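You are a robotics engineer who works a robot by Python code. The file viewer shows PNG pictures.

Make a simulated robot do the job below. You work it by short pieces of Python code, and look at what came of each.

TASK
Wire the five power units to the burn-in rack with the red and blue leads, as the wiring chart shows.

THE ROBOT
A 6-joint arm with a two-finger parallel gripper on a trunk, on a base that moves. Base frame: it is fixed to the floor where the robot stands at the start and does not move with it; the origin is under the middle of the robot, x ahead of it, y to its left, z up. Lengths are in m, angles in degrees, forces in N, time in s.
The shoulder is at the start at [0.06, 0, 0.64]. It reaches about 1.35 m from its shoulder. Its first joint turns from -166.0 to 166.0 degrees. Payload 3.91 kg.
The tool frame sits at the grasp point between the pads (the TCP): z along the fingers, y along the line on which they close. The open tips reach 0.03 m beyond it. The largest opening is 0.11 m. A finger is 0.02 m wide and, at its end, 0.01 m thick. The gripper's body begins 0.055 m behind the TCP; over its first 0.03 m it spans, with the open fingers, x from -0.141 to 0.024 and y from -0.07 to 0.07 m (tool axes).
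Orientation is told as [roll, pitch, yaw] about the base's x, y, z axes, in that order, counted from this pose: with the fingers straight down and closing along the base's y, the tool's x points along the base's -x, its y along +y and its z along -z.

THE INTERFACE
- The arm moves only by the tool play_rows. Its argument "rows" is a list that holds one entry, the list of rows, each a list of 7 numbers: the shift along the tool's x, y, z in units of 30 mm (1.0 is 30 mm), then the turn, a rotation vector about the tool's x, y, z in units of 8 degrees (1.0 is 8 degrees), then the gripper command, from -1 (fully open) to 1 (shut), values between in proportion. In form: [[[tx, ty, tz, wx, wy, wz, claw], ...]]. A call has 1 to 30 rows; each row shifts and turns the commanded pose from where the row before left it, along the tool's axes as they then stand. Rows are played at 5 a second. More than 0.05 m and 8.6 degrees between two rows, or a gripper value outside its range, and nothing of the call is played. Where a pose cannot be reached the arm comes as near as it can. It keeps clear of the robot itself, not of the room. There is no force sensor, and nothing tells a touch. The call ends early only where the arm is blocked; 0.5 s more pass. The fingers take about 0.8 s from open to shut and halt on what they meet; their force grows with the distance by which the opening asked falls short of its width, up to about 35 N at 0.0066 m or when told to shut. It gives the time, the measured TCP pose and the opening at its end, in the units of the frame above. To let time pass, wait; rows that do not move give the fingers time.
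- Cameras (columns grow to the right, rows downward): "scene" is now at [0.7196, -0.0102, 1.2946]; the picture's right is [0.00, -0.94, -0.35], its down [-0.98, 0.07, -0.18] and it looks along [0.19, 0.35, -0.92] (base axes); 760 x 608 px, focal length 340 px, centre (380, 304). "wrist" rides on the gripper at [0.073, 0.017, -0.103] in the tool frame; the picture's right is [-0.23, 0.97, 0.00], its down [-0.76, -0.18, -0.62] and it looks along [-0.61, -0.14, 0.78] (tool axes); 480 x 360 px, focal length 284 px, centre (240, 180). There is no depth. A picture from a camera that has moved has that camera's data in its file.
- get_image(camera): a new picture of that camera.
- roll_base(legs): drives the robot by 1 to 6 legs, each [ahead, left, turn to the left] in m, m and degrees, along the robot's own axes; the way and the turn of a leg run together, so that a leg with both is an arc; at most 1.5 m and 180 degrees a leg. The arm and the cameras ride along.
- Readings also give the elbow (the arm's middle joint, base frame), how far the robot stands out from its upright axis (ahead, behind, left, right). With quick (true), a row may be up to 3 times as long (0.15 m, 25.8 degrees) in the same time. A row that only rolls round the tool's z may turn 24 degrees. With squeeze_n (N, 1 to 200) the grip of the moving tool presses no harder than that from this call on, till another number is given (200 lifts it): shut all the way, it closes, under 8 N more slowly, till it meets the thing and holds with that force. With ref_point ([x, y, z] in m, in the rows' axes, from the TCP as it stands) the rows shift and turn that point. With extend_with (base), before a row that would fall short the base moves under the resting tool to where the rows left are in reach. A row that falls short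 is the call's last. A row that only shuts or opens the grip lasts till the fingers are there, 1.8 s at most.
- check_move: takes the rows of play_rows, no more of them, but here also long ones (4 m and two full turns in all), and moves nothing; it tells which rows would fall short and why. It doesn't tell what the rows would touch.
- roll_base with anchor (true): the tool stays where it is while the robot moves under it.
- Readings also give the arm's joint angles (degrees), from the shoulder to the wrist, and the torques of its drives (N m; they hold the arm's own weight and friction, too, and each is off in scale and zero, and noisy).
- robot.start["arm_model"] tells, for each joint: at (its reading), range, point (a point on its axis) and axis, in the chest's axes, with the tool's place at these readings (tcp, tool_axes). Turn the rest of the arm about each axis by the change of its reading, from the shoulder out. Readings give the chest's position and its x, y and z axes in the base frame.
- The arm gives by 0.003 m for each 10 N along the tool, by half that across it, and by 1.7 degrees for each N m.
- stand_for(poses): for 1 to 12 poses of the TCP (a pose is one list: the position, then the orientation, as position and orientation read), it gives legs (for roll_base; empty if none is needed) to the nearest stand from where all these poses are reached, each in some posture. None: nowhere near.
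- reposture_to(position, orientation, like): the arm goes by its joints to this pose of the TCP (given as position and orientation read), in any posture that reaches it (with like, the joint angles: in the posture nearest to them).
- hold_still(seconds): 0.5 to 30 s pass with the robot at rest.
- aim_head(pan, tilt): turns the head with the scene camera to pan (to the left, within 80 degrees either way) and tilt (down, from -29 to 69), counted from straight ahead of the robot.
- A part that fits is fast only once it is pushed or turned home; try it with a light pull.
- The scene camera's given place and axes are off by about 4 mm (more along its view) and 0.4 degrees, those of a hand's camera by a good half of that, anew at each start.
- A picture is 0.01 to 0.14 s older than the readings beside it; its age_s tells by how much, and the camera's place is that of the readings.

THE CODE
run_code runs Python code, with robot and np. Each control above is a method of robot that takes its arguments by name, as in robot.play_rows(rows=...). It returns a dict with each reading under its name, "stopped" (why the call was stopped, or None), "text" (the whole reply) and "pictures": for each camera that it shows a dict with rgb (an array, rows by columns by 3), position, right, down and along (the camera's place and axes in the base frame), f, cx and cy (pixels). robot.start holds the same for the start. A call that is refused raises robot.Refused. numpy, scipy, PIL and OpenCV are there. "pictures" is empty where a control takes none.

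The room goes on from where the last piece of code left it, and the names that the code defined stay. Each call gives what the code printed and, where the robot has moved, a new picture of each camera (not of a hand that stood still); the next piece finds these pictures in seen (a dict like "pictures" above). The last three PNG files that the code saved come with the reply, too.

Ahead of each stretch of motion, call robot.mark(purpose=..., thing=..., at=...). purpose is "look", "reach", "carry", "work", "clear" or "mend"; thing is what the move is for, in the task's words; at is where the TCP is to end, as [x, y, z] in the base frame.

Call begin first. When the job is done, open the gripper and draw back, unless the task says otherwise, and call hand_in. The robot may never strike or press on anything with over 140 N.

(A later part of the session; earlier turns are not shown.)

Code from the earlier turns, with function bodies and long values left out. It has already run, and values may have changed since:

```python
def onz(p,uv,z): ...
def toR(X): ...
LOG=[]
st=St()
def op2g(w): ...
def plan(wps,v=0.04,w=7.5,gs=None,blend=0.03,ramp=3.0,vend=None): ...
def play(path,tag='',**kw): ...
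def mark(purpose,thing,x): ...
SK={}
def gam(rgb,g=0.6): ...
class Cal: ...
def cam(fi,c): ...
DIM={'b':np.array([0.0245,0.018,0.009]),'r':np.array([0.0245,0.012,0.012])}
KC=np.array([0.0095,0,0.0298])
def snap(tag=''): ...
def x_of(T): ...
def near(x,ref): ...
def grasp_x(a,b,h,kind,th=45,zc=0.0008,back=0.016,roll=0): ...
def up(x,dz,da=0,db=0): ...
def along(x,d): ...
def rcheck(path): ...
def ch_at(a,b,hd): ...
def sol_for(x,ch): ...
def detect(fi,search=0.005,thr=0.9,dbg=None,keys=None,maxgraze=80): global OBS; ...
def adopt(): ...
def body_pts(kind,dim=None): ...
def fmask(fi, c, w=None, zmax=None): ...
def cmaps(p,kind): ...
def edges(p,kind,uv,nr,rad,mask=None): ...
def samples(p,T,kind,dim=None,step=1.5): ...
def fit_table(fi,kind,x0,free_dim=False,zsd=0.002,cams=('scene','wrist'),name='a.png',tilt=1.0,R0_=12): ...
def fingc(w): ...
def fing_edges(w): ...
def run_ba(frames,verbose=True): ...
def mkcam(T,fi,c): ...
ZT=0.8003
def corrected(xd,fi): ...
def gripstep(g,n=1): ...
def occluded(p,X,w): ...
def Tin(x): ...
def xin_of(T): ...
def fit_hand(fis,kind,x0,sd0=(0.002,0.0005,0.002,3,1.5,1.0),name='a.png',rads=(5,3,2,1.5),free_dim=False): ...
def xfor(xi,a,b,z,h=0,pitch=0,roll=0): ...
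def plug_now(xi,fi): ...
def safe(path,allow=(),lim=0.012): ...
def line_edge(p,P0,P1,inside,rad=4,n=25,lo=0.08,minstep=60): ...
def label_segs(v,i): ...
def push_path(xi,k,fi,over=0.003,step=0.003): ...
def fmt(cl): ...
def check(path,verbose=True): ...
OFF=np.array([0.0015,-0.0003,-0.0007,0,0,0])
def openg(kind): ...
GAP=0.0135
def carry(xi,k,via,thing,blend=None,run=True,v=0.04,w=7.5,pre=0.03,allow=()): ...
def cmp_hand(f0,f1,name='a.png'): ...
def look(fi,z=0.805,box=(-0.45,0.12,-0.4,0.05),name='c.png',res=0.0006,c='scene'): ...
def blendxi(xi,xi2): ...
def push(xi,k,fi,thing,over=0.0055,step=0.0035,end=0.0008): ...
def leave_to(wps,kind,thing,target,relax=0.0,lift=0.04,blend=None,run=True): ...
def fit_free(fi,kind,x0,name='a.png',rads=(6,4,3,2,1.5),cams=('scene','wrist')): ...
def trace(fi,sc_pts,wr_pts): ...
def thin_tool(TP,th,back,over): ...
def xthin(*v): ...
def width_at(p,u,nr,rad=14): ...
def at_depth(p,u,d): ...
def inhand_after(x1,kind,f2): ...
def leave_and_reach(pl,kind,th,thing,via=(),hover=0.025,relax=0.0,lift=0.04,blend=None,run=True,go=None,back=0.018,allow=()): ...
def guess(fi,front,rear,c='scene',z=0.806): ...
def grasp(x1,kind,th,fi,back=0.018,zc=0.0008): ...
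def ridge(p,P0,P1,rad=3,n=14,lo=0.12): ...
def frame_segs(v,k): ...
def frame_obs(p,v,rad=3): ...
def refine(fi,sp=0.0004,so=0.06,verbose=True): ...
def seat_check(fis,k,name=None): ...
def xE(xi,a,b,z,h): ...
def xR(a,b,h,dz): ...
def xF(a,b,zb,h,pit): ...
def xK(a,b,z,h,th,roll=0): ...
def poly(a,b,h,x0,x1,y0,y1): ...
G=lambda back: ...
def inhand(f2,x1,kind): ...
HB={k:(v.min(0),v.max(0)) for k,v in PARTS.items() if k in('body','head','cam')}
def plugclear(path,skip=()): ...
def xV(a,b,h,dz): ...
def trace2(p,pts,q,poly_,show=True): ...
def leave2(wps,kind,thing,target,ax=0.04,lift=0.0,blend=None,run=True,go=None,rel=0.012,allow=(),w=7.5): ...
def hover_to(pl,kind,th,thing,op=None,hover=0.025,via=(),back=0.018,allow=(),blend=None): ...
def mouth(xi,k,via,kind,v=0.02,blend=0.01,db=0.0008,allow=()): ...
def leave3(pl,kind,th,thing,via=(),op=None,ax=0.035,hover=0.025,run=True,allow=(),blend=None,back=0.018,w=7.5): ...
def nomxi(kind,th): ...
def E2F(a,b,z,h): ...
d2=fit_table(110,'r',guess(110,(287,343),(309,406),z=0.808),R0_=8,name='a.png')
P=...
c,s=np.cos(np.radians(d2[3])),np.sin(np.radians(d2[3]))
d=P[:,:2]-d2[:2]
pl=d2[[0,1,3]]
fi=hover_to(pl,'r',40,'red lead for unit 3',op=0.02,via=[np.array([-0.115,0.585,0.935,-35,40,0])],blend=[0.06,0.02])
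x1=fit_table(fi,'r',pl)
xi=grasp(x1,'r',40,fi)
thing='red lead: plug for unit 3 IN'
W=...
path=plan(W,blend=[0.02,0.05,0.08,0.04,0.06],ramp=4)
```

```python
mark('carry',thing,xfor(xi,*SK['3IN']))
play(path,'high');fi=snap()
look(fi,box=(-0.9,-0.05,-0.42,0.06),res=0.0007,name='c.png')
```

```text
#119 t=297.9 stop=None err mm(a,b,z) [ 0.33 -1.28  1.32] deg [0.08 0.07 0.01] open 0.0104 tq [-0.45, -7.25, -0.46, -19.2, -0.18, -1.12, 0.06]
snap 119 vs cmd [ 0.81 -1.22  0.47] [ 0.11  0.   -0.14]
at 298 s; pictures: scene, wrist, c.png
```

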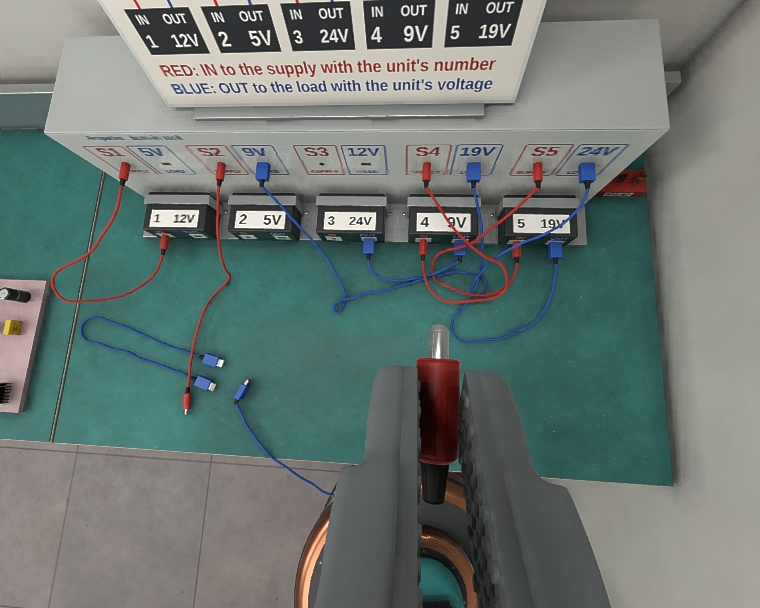

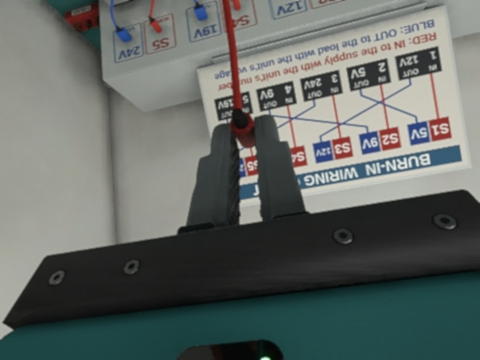

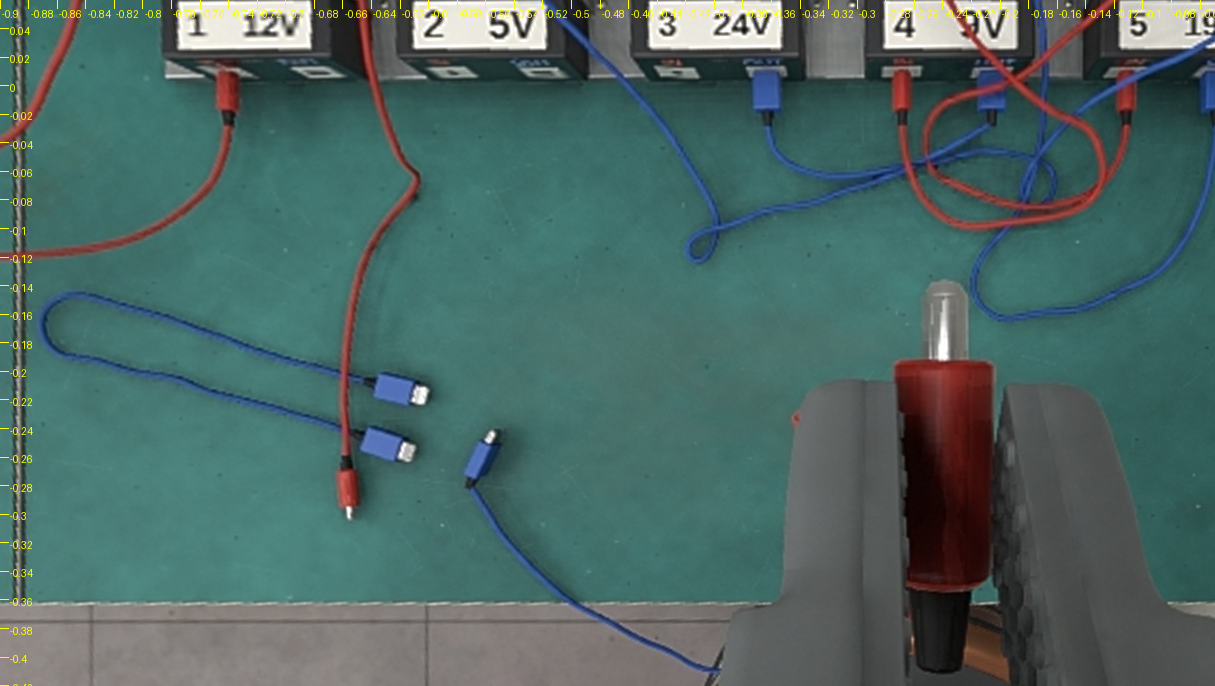

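```python
W=[xE(xi,*k) for k in [(-0.24,.235,1.205,0),(-0.24,.335,1.15,0),(-0.21,.44,1.03,0),(-0.11,.425,.91,0)]]+[xfor(xi,-0.036,.413,.872,0)-OFF]
path=plan(W,blend=[0.02,0.06,0.08,0.04],ramp=3.5,v=0.036);safe(path);print(plugclear(path));rcheck(path)
play(path,'hover');fi=snap()
```

```text
rows 19 jm 32.1 dq 5.6 j5min 30 q [-37  -1 115 -25  30  37] {}
{}
every row is in reach
#120 t=305.5 stop=None err mm(a,b,z) [-0.56  0.4   0.22] deg [0.08 0.07 0.01] open 0.0104 tq [0.06, -24.63, -0.53, -20.45, -0.49, -0.91, 0.08]
snap 120 vs cmd [-0.47  0.27  0.66] [ 0.06  0.03 -0.11]
at 306 s; pictures: scene, wrist
```

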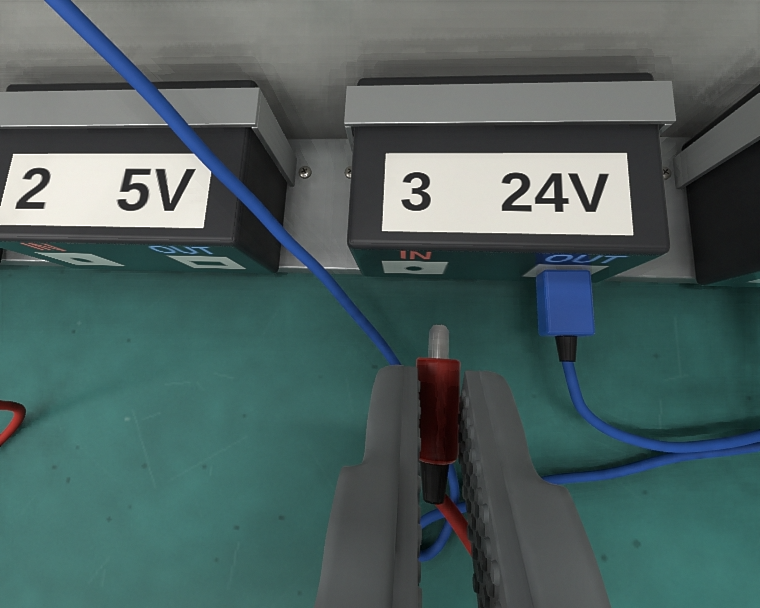

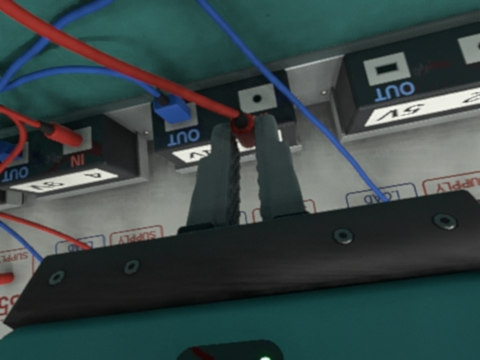

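```python
P=trace2(cam(fi,'scene'),[(395,360),(365,325),(335,293),(290,245),(240,195)],cam(fi,'wrist'),[(200,0),(237,42),(270,75),(305,112),(340,150),(385,200)])
```

```text
(395, 360) [-0.039  0.426  0.828] 0.1 []
(365, 325) [-0.026  0.438  0.84 ] 0.0 []
(335, 293) [-0.016  0.448  0.852] 0.4 []
(290, 245) [-0.004  0.46   0.868] 0.9 []
(240, 195) [0.006 0.471 0.881] 1.7 []
at 306 s; pictures: none, as the robot has not moved
```

```python
fi,xi2=mouth(xi,'3IN',[(-0.028,.402,.86,0),(-0.022,.402,.832,0)],'r',db=0.0)
```

```text
rows 7 jm 30.7 dq 1.9 j5min 26 q [-37   3 115 -29  26  41] {'fing-table': 0.025, 'fing-units': 0.0167}
{}
#121 t=308.7 stop=None err mm(a,b,z) [ 0.44  0.61 -1.12] deg [ 0.    0.07 -0.06] open 0.0104 tq [0.02, -28.74, -0.07, -20.57, -0.39, -0.75, 0.09]
snap 121 vs cmd [ 0.74  0.27 -0.82] [ 0.02  0.05 -0.1 ]
refine ['w2OUT'] labels 4 frames 0 shift [ 0.27 -0.09  0.5 ] sd [0.11 0.11 0.16] px 0.17 0.16 vs cmd [ 1.01  0.18 -0.32]
in hand mm [-6.82  0.22 36.88] tilt,yaw,roll [39.5 -0.1  0. ] sd [0.12 0.04 0.11] [0.48 0.15 0.01] e 0.18 [121, 40] 
plug vs socket [-13.92   0.38   0.49] [-1.1  0.4  0.1] j1dir -1.0
at 309 s; pictures: scene, wrist, a.png
```

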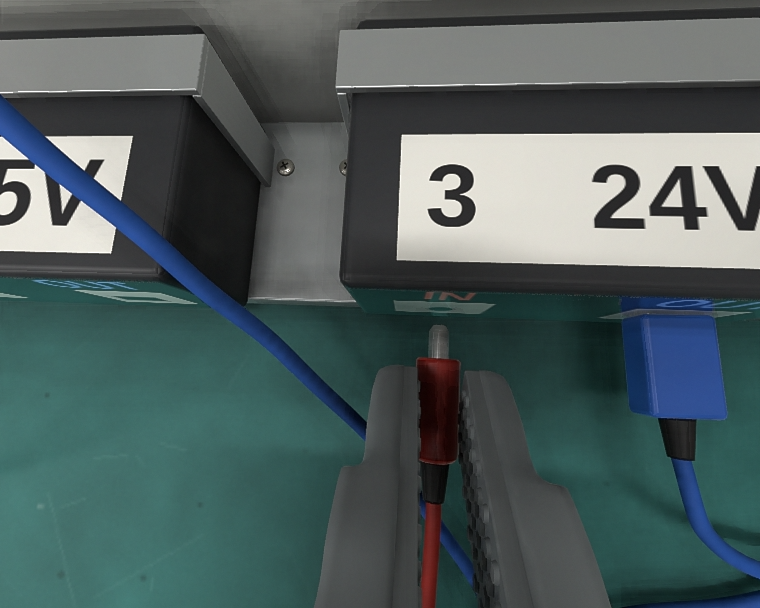

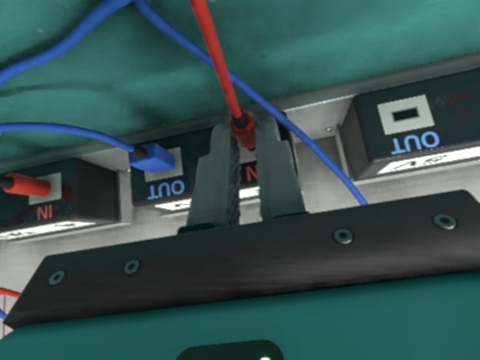

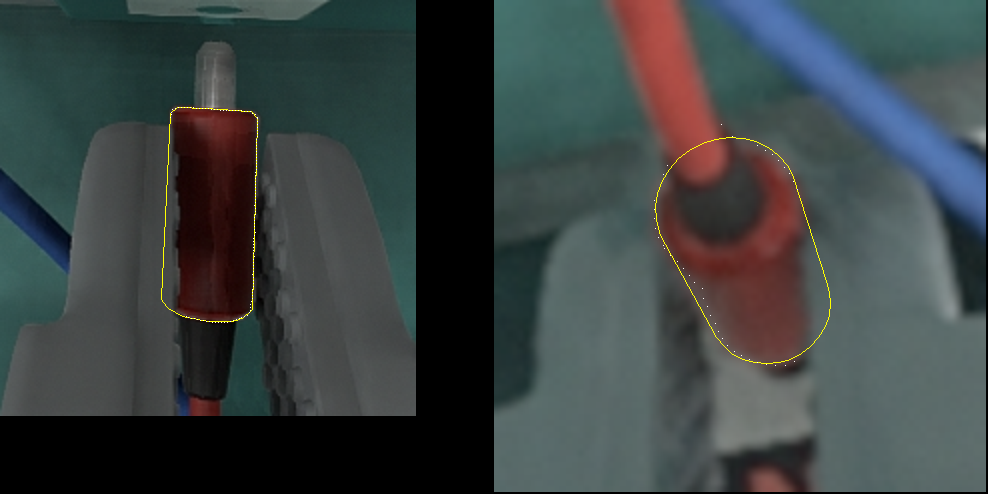

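```python
xb=blendxi(xi,xi2)
f=push(xb,'3IN',fi,thing,end=0.0003);cmp_hand(fi,f)
```

```text
j1 slack added -1.0 0.482
rows 10 jm 31.7 dq 3.0 j5min 26 q [-36   4 114 -26  26  38] {'fing-table': 0.0245, 'fing-units': -0.0023}
#122 t=311.0 stop=None err mm(a,b,z) [ 0.65  1.3  -1.21] deg [0.13 0.11 0.19] open 0.0104 tq [1.56, -27.17, -0.3, -18.52, -0.16, 0.15, -0.17]
snap 122 vs cmd [ 0.62  0.77 -0.6 ] [ 0.16 -0.02  0.17]
refine ['w2OUT'] labels 5 frames 0 shift [ 0.68 -0.33  0.31] sd [0.09 0.1  0.19] px 0.08 0.1 vs cmd [ 1.29  0.44 -0.3 ]
seat [ 0.33 -0.09  0.06] [0.3 0.1 0.2]
at 311 s; pictures: scene, wrist, a.png
```

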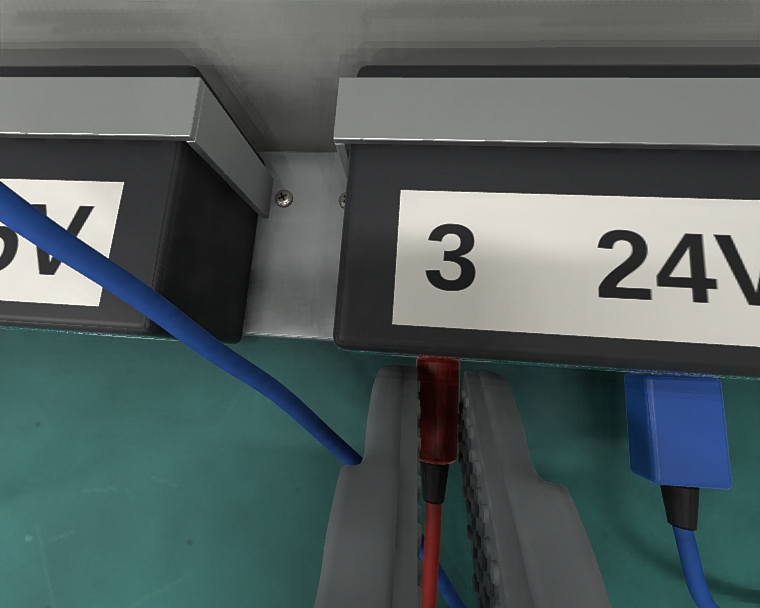

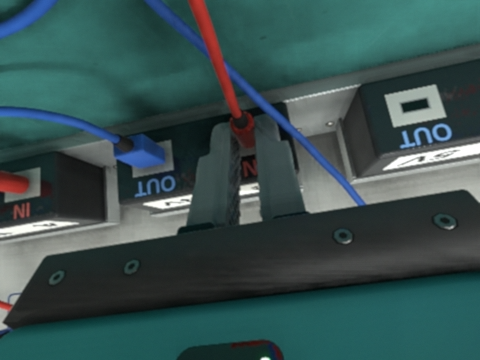

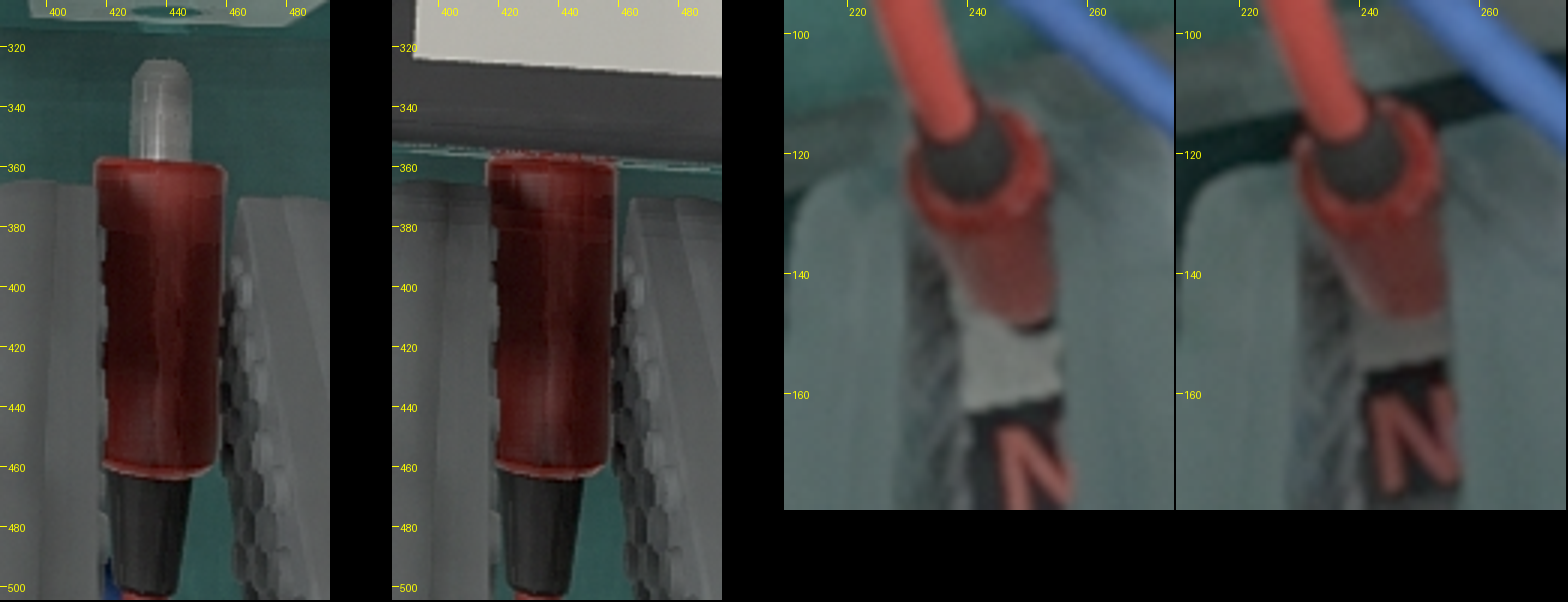

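```python
fi=leave2([np.array([-0.205,0.36,0.965,-45,40,0])],'r','red lead for unit 3: its other plug',[-0.25,0.28,0.83],ax=0.05,blend=[0.02])
look(fi,box=(-0.62,-0.08,-0.40,0.04),res=0.0005,name='c.png')
```

```text
rows 11 jm 30.2 dq 10.9 j5min 26 q [-45 -10 117 -42  66  87] {'fing-units': 0.0065}
{}
#123 t=311.7 stop=None err mm(a,b,z) [-1.    0.18 -0.21] deg [0.13 0.01 0.19] open 0.0224 tq [0.26, -28.5, -0.21, -19.89, -0.38, -0.75, 0.03]
#124 t=314.4 stop=None err mm(a,b,z) [ 1.09 -2.3  -0.2 ] deg [-0.2  -0.09 -0.1 ] open 0.0273 tq [-0.53, -14.77, -0.55, -20.64, -1.04, -0.14, 0.1]
snap 124 vs cmd [ 1.14 -2.34 -0.35] [-0.24 -0.16 -0.06]
at 314 s; pictures: scene, wrist, c.png
```

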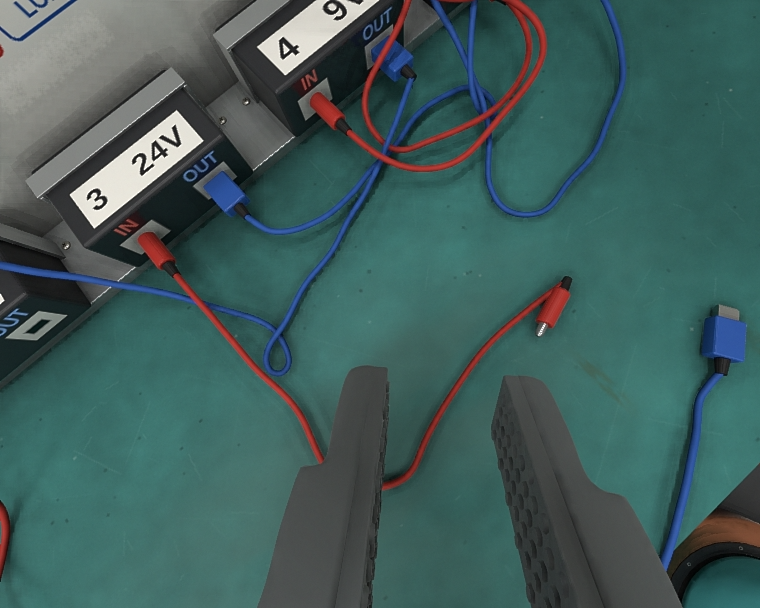

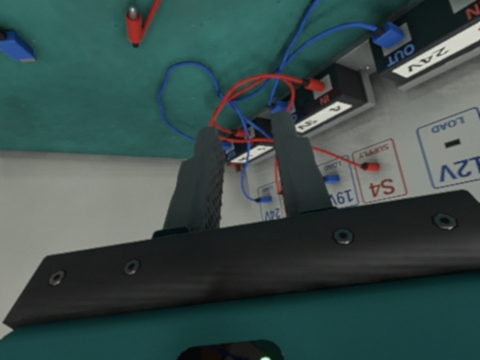

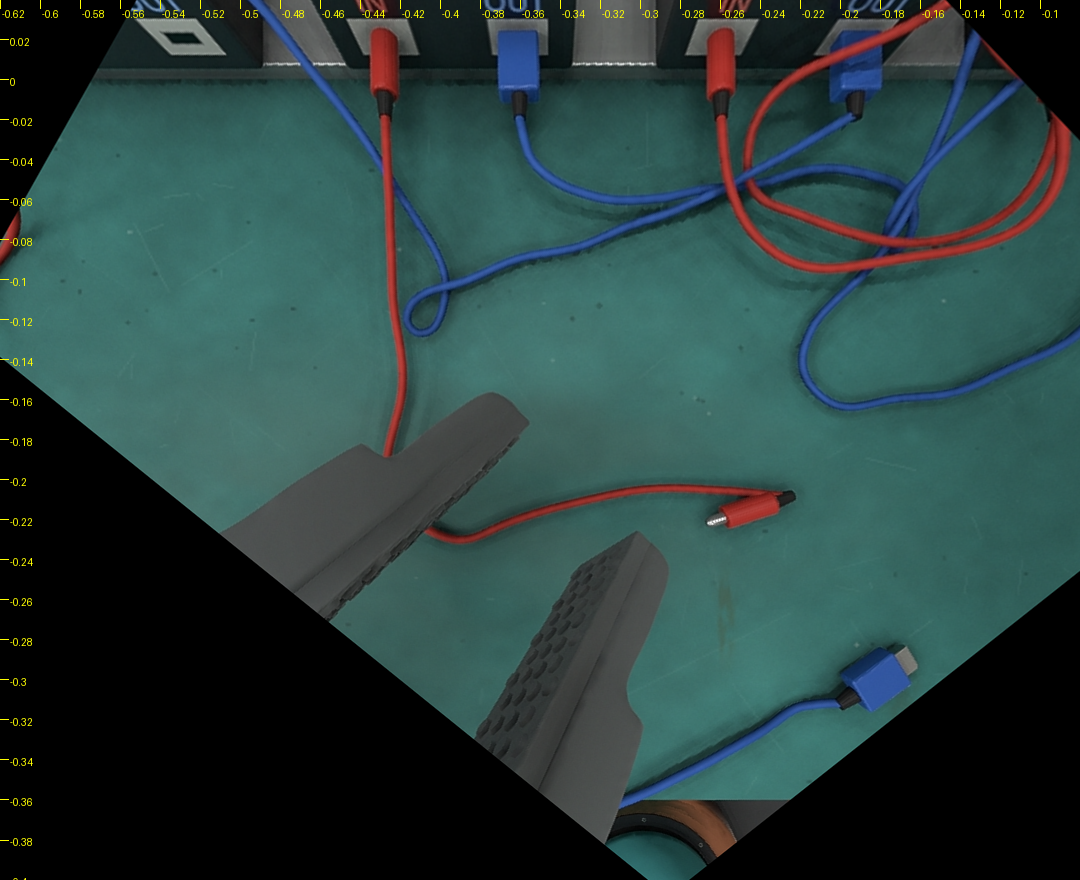

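```python
import inspect
print(HB, KC, OFF, GAP, SK, DIM)
from PIL import Image
Image.fromarray(gam(LOG[fi]['pics']['scene']['rgb'],0.75)).resize((1520,1216),Image.LANCZOS).save('a.png')
Image.fromarray(gam(LOG[fi]['pics']['wrist']['rgb'],0.75)).resize((1440,1080),Image.LANCZOS).save('b.png')
look(fi,box=(-0.42,-0.1,-0.36,-0.08),res=0.0003,name='c.png')
```

```text
{'body': (array([-0.026, -0.07 , -0.1  ]), array([ 0.026,  0.07 , -0.055])), 'cam': (array([ 0.055, -0.01 , -0.135]), array([ 0.098,  0.045, -0.092])), 'head': (array([-0.1323, -0.0359, -0.146 ]), array([-0.0454,  0.0448, -0.0247]))} [0.0095 0.     0.0298] [ 0.0015 -0.0003 -0.0007  0.      0.      0.    ] 0.0135 {'24V': array([0.075 , 0.058 , 0.9299]), 'S5': array([0.075 , 0.1222, 0.9299]), '5OUT': array([0.    , 0.06  , 0.8299]), '5IN': array([0.    , 0.1202, 0.8299]), '19V': array([0.075 , 0.208 , 0.9299]), 'S4': array([0.075 , 0.2722, 0.9299]), '4OUT': array([-0.    ,  0.21  ,  0.8299]), '4IN': array([-0.    ,  0.2702,  0.8299]), '12V': array([0.075 , 0.3581, 0.9299]), 'S3': array([0.075 , 0.4222, 0.9299]), '3OUT': array([-0.    ,  0.3601,  0.8299]), '3IN': array([-0.    ,  0.4203,  0.8299]), '9V': array([0.075 , 0.5081, 0.9299]), 'S2': array([0.075 , 0.5723, 0.9299]), '2OUT': array([-0.    ,  0.5102,  0.8299]), '2IN': array([-0.    ,  0.5704,  0.8299]), '5V': array([0.075 , 0.6582, 0.9299]), 'S1': array([0.075 , 0.7223, 0.9299]), '1OUT': array([0.    , 0.6603, 0.8299]), '1IN': array([0.    , 0.7205, 0.8299])} {'b': array([0.026, 0.018, 0.01 ]), 'r': array([0.026 , 0.0118, 0.0118])}
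at 314 s; pictures: a.png, b.png, c.png
```

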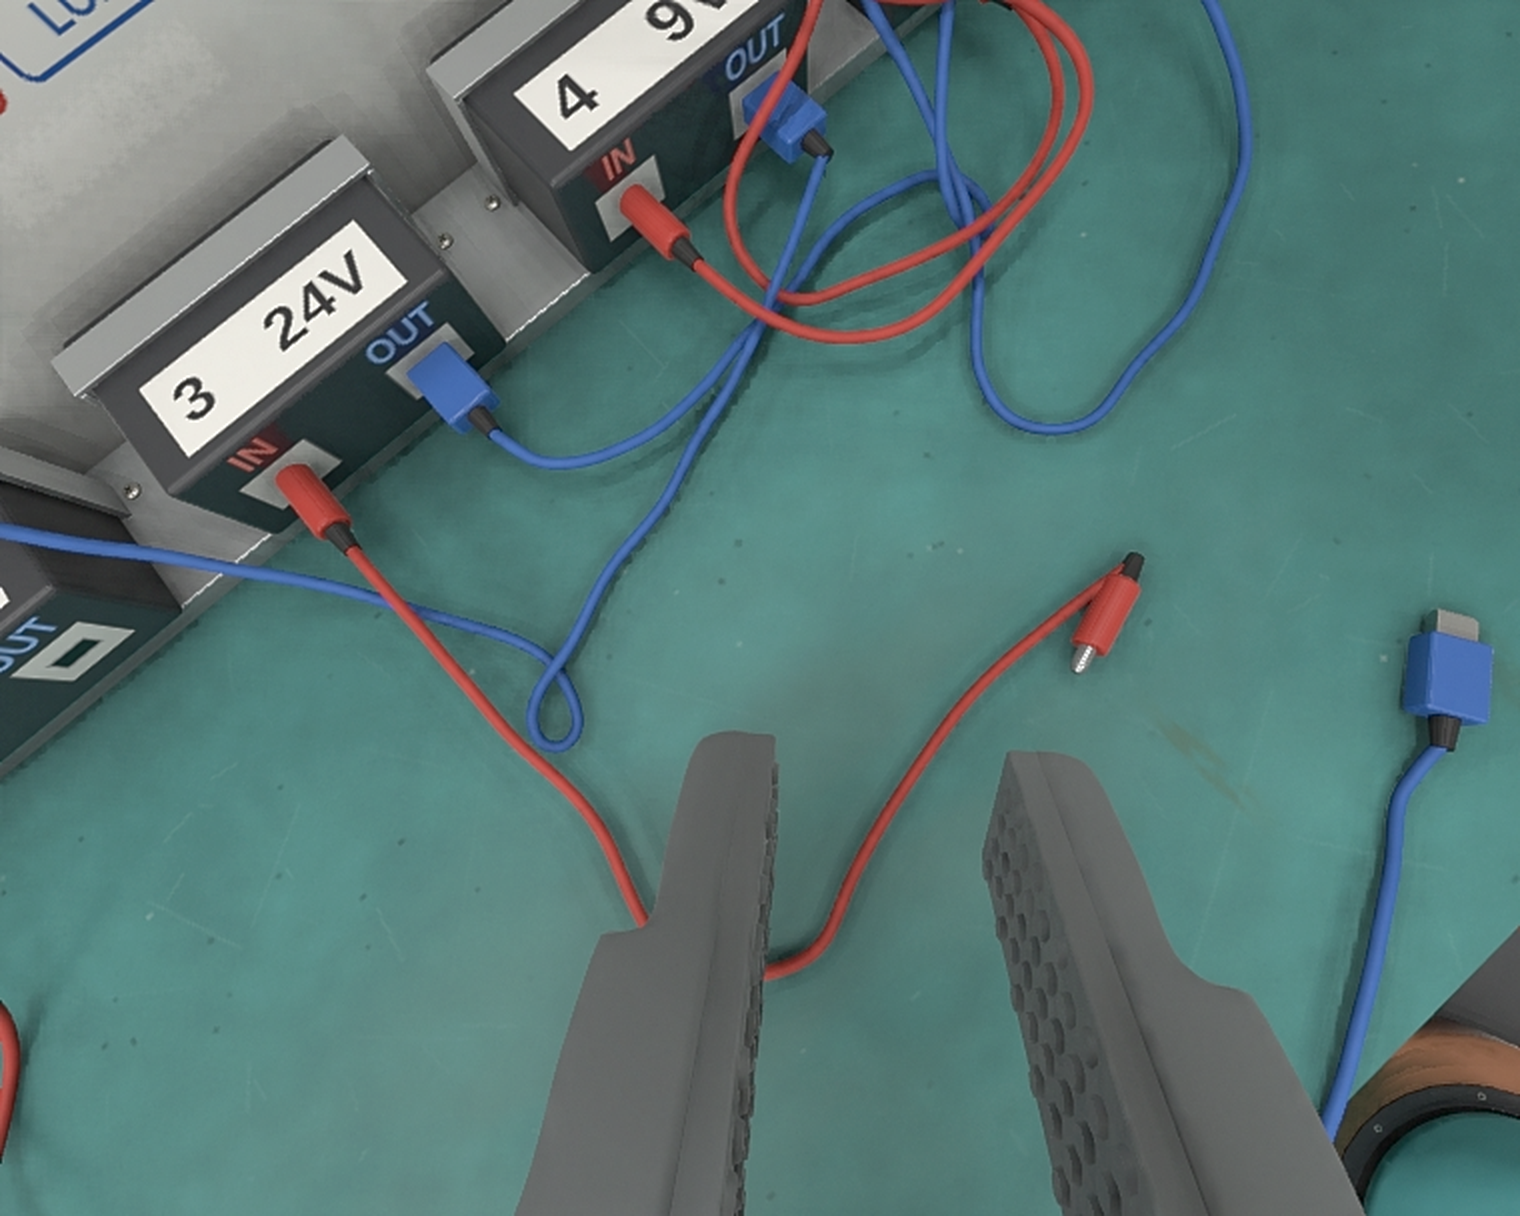

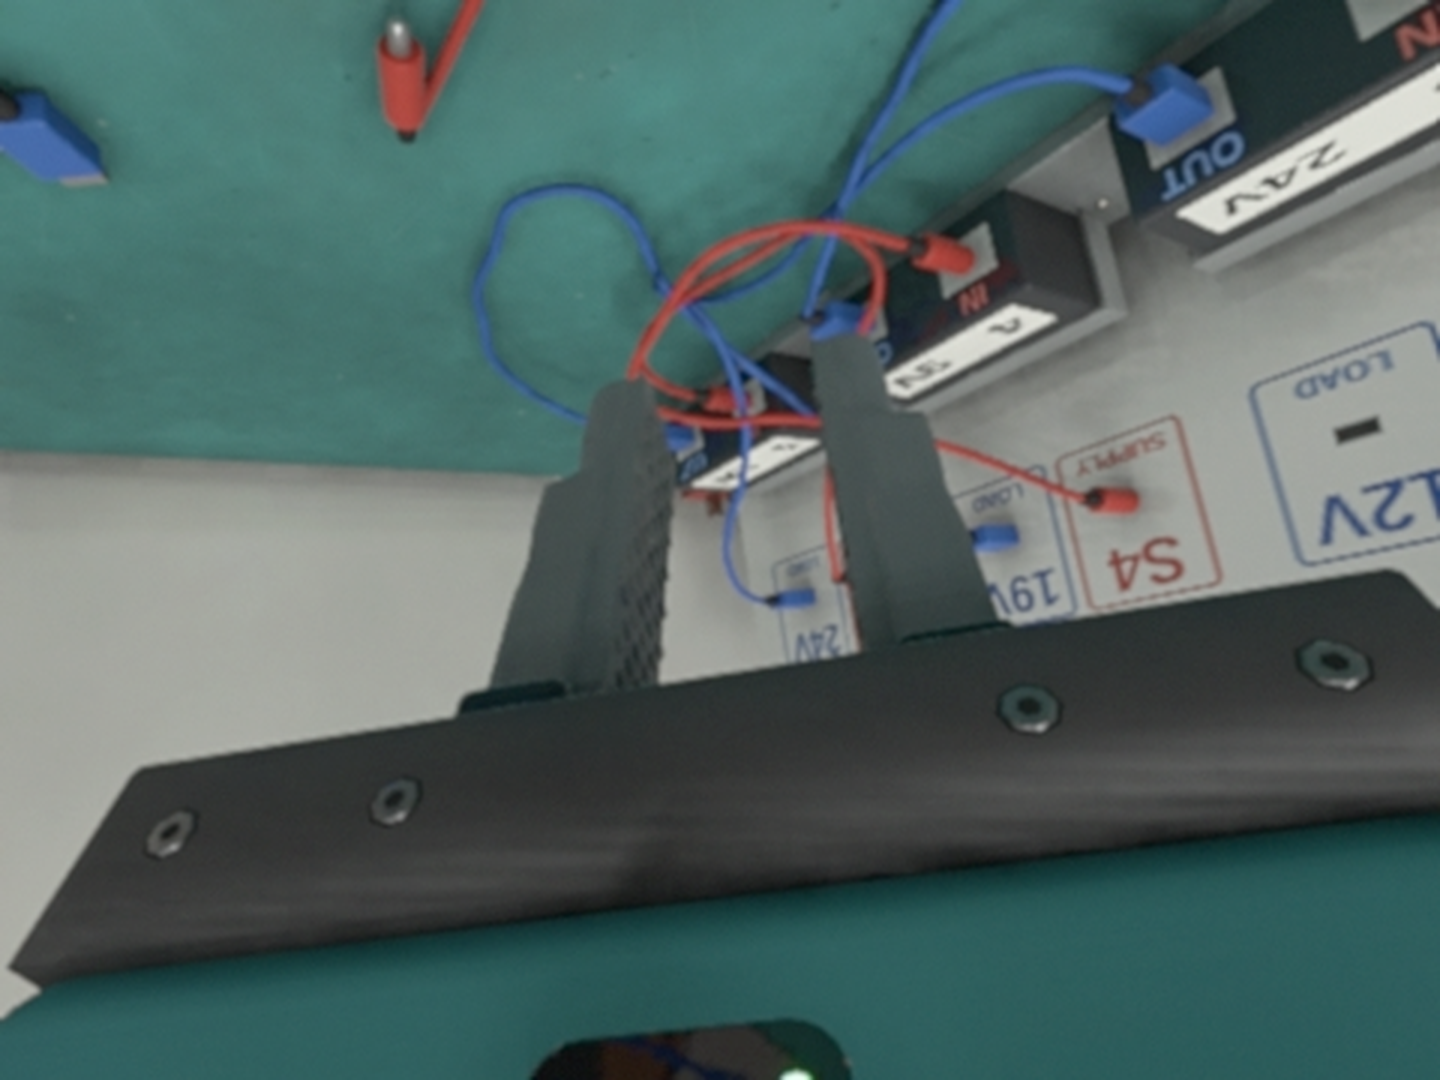

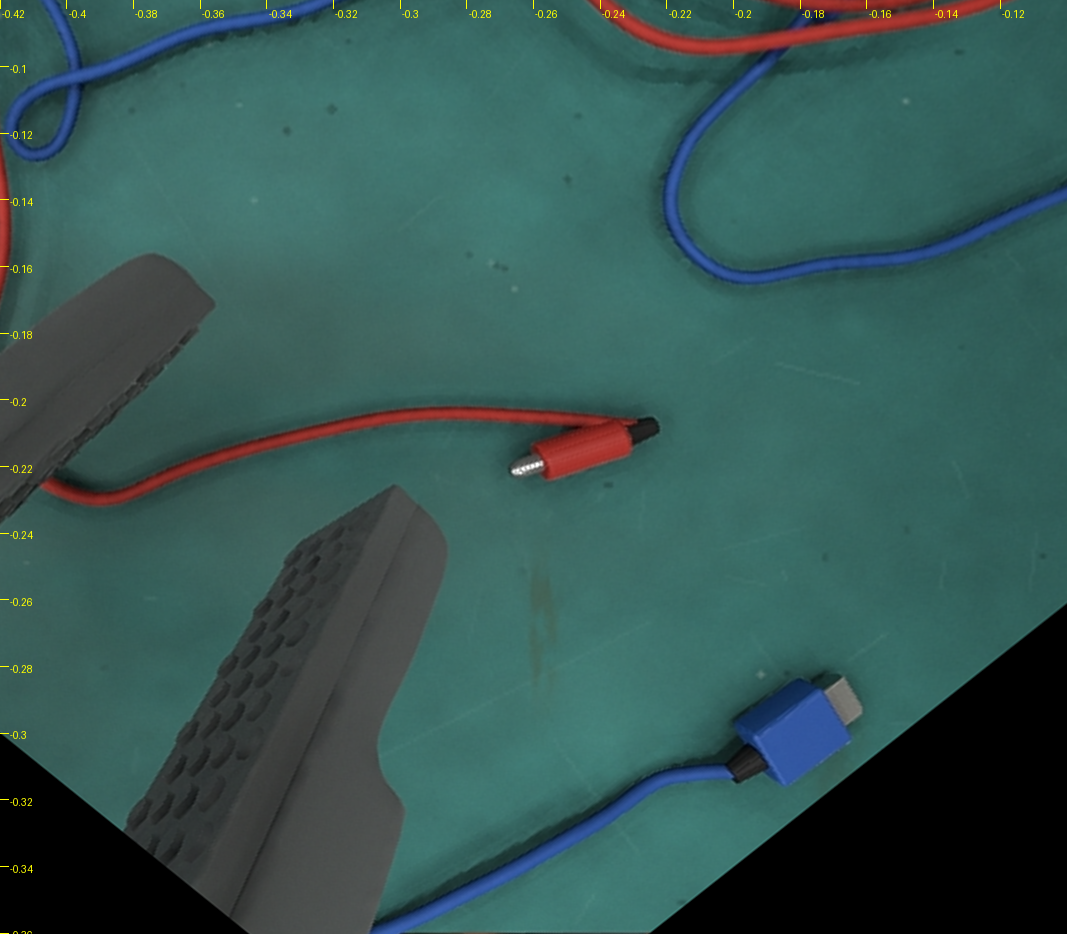

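```python
pl=fit_table(fi,'r',guess(fi,(545,323),(562,289),z=0.808),R0_=6)[[0,1,3]]
p=cam(fi,'scene')
for u in [(535,302),(500,331),(480,354),(460,386),(440,418),(420,456),(400,483)]:
    print(u,np.round(toR(onz(p,u,ZT+0.002)),4))
xp=xK(-0.2035,0.288,ZT+0.0006,-90,50)
path=plan([up(xp,0.05)-OFF,up(xp,0.022)-OFF],gs=[op2g(0.022)]*2,blend=0.03);safe(path);print(plugclear(path))
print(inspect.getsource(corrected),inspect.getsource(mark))
```

```text
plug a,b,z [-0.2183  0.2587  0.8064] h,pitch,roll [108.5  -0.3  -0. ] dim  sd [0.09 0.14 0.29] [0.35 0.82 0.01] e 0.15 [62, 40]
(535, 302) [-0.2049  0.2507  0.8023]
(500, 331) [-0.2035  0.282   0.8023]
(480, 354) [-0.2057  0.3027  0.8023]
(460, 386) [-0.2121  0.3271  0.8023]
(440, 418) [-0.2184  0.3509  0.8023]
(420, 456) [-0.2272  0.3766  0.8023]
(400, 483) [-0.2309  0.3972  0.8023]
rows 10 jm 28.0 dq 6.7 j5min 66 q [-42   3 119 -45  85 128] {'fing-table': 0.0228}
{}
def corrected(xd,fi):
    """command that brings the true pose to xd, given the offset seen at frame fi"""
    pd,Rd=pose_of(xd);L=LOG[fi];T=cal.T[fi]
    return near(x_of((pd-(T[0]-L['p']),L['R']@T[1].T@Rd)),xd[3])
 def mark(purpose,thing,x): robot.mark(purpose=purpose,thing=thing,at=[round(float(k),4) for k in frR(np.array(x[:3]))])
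at 314 s; pictures: a.png
```

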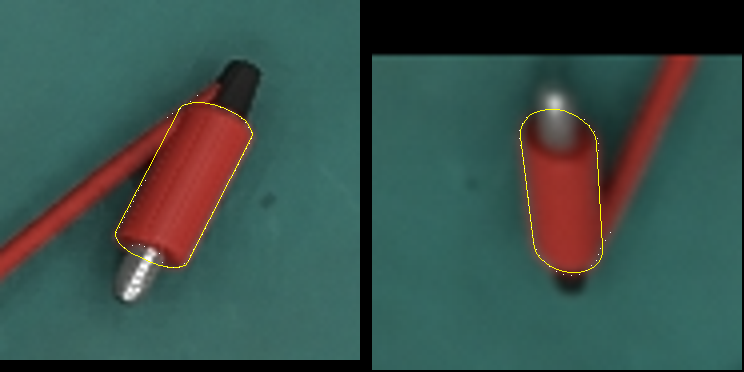

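```python
xp=xK(-0.2038,0.288,ZT+0.0006,-88,45)
path=plan([up(xp,0.05)-OFF,up(xp,0.02)-OFF],gs=[op2g(0.024)]*2,blend=0.03);safe(path)
mark('reach',"unit 3's red lead, next to its folded free plug",xp);play(path,'pre');fi=snap()
look(fi,z=0.8023,box=(-0.34,-0.2,-0.27,-0.15),res=0.0002,name='c.png')
Image.fromarray(gam(LOG[fi]['pics']['wrist']['rgb'],0.75)).resize((960,720),Image.LANCZOS).save('b.png')
```

```text
rows 10 jm 27.9 dq 6.2 j5min 66 q [-41   1 119 -42  81 125] {'fing-table': 0.0208}
#125 t=316.8 stop=None err mm(a,b,z) [ 1.24 -2.31 -0.09] deg [-0.1  -0.    0.17] open 0.0244 tq [-0.64, -24.86, -0.19, -18.83, -0.87, 0.52, 0.06]
snap 125 vs cmd [ 1.39 -1.47 -0.12] [-0.22 -0.    0.17]
at 317 s; pictures: scene, wrist, c.png, b.png
```

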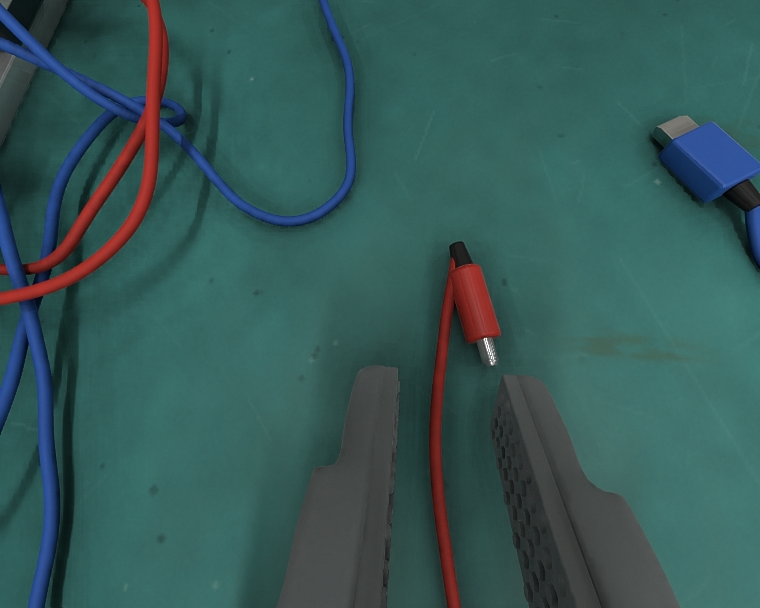

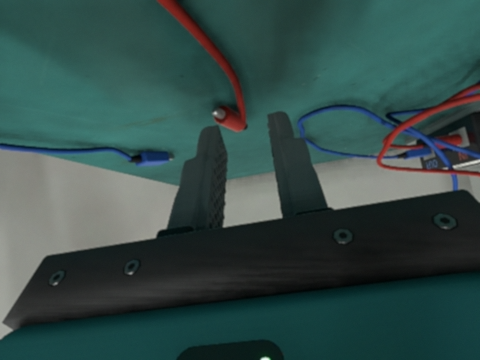

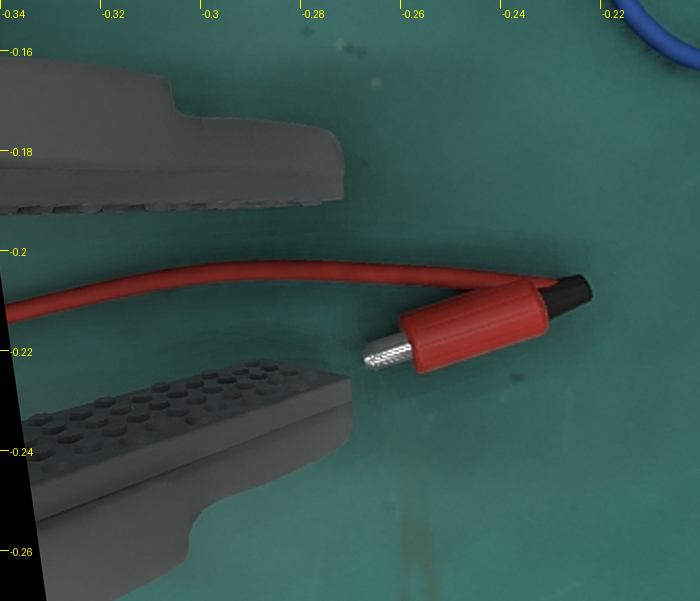

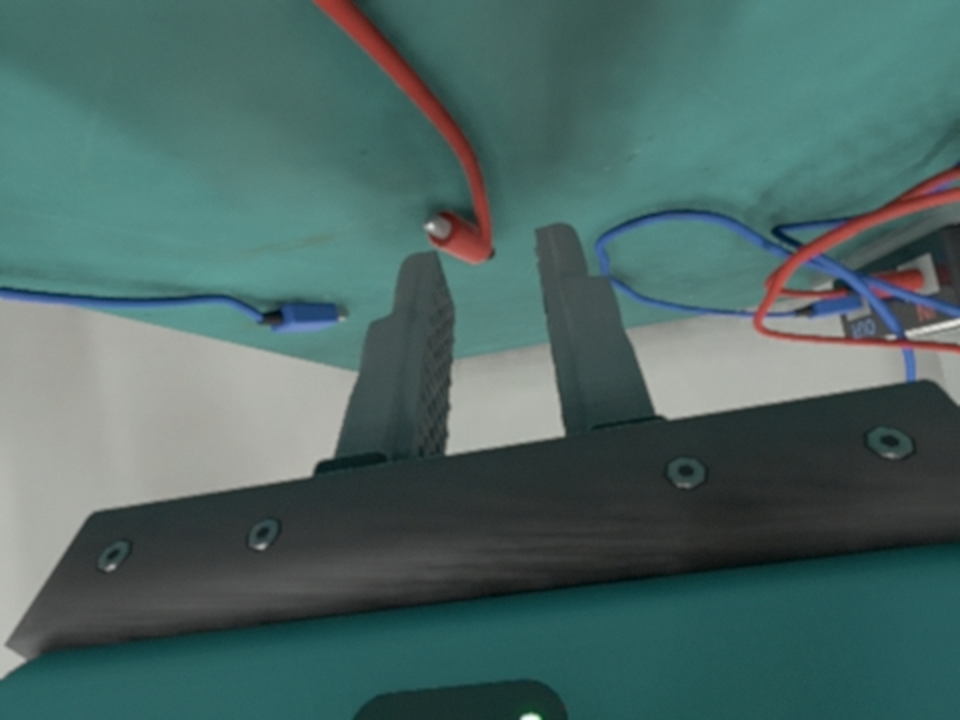

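```python
xg=corrected(xK(-0.2038,0.288,ZT+0.0003,-88,45),fi)
path=plan([xg],v=0.013,ramp=1.5);path=np.vstack([path,np.r_[xg,st.g],np.r_[xg,1.0]]);safe(path,allow=('fing-table',))
r=play(path,'pinch')
print(r['opening'])
if r['opening']>0.0012:
    W=[xK(-0.186,0.308,ZT+0.006,-92,45)-OFF,xK(-0.184,0.345,ZT+0.006,-85,45)-OFF,xK(-0.212,0.378,ZT+0.005,-72,45)-OFF]
    path=plan(W,v=0.016,blend=0.02,ramp=2);safe(path,allow=('fing-table',))
    mark('work',"draw unit 3's red lead straight so that its plug unfolds",W[-1]);play(path,'draw')
fi=snap()
look(fi,z=0.805,box=(-0.42,-0.22,-0.3,-0.12),res=0.00025,name='c.png')
```

```text
rows 6 jm 26.7 dq 0.6 j5min 80 q [-41   2 120 -42  80 127] {'cam-table': 0.0245, 'fing-table': -0.0001}
#126 t=318.3 stop=None err mm(a,b,z) [ 1.65  0.26 -0.3 ] deg [-0.13  0.28 -0.25] open 0.0011 tq [-0.28, -25.51, -0.31, -18.37, -0.92, 0.61, 0.08]
0.0011
snap 126 vs cmd [ 1.53 -0.81  0.43] [-0.07  0.18 -0.2 ]
at 318 s; pictures: scene, wrist, c.png
```

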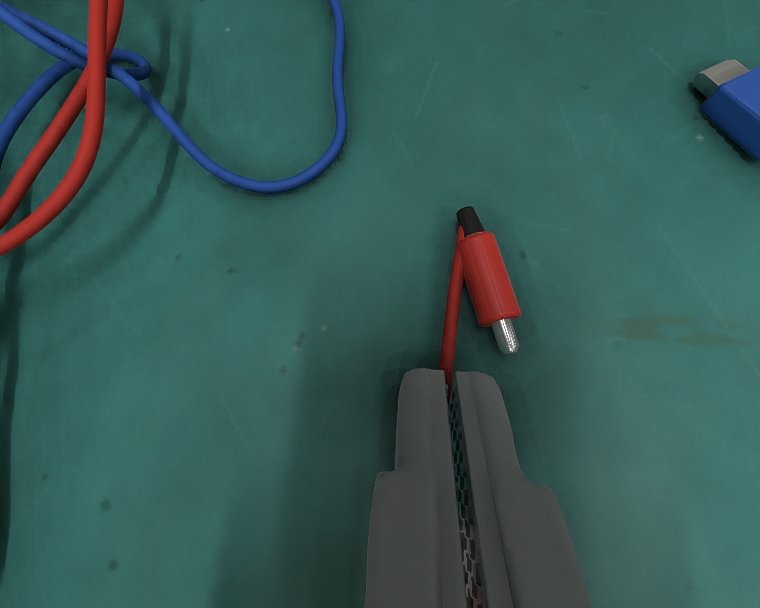

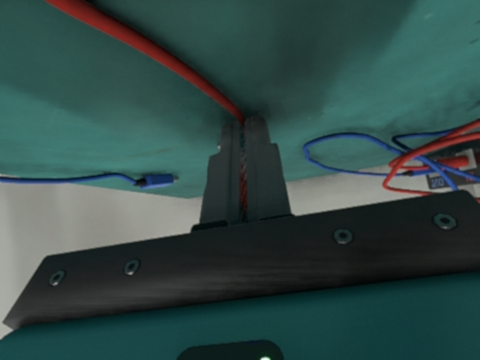

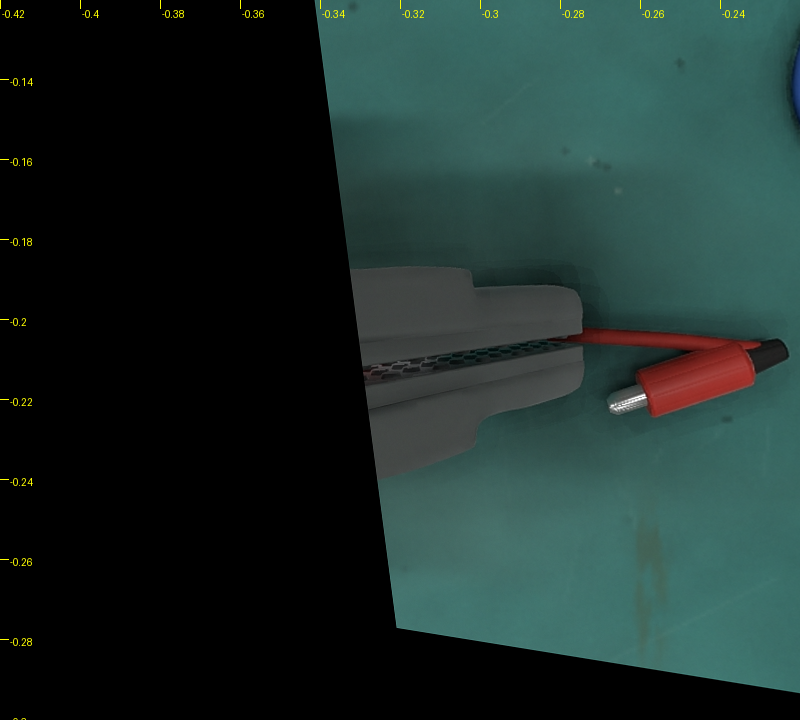

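```python
W=[xK(-0.186,0.308,ZT+0.006,-92,45)-OFF,xK(-0.184,0.345,ZT+0.006,-85,45)-OFF,xK(-0.212,0.378,ZT+0.005,-72,45)-OFF]
path=plan(W,v=0.016,blend=0.02,ramp=2);safe(path,allow=('fing-table',))
mark('work',"draw unit 3's red lead straight so that its plug unfolds",W[-1]);play(path,'draw')
fi=snap()
look(fi,z=0.805,box=(-0.42,-0.22,-0.3,-0.12),res=0.00025,name='c.png')
```

```text
rows 9 jm 26.0 dq 1.9 j5min 77 q [-51   1 121 -45  77 123] {'fing-table': 0.0007}
#127 t=320.7 stop=None err mm(a,b,z) [ 0.18 -0.79  0.41] deg [-0.1  -0.03  0.17] open 0.001 tq [0.01, -24.91, -0.36, -18.19, -0.94, 0.42, 0.05]
snap 127 vs cmd [ 0.07 -0.89  0.21] [-0.15 -0.02  0.13]
at 321 s; pictures: scene, wrist, c.png
```

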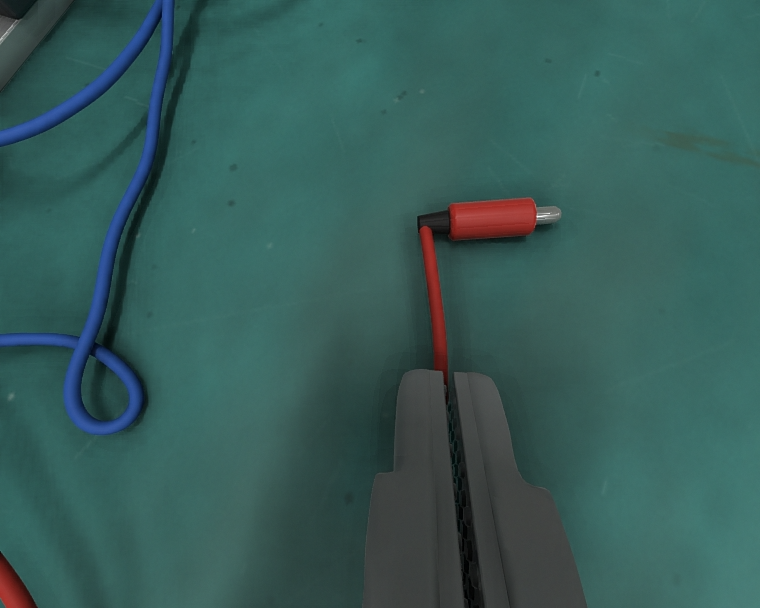

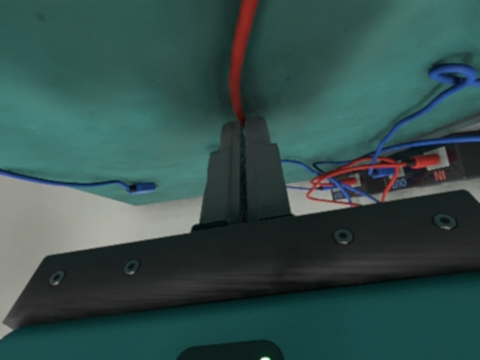

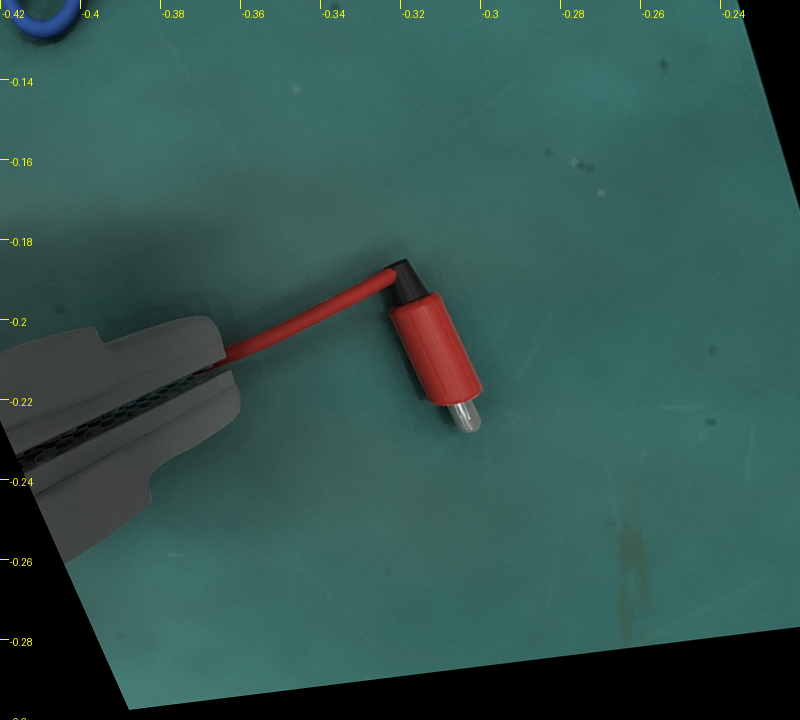

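```python
W=[xK(-0.218,0.386,ZT+0.036,-72,45)-OFF,xK(-0.243,0.400,ZT+0.036,-72,45)-OFF,xK(-0.257,0.406,ZT+0.004,-72,45)-OFF]
path=plan(W,v=0.016,blend=0.012,ramp=2);safe(path,allow=('fing-table',))
mark('work',"draw unit 3's red lead straight so that its plug unfolds",W[-1]);play(path,'draw')
fi=snap()
look(fi,z=0.805,box=(-0.44,-0.26,-0.32,-0.14),res=0.00025,name='c.png')
```

```text
rows 8 jm 23.8 dq 1.5 j5min 77 q [-56  -1 123 -43  79 126] {'fing-table': 0.0042}
#128 t=322.9 stop=None err mm(a,b,z) [ 0.84  1.65 -1.39] deg [-0.23  0.07  0.02] open 0.0008 tq [-0.2, -22.81, -0.23, -17.98, -0.88, 0.53, 0.05]
snap 128 vs cmd [ 0.38  0.74 -1.1 ] [-0.19  0.03  0.07]
at 323 s; pictures: scene, wrist, c.png
```

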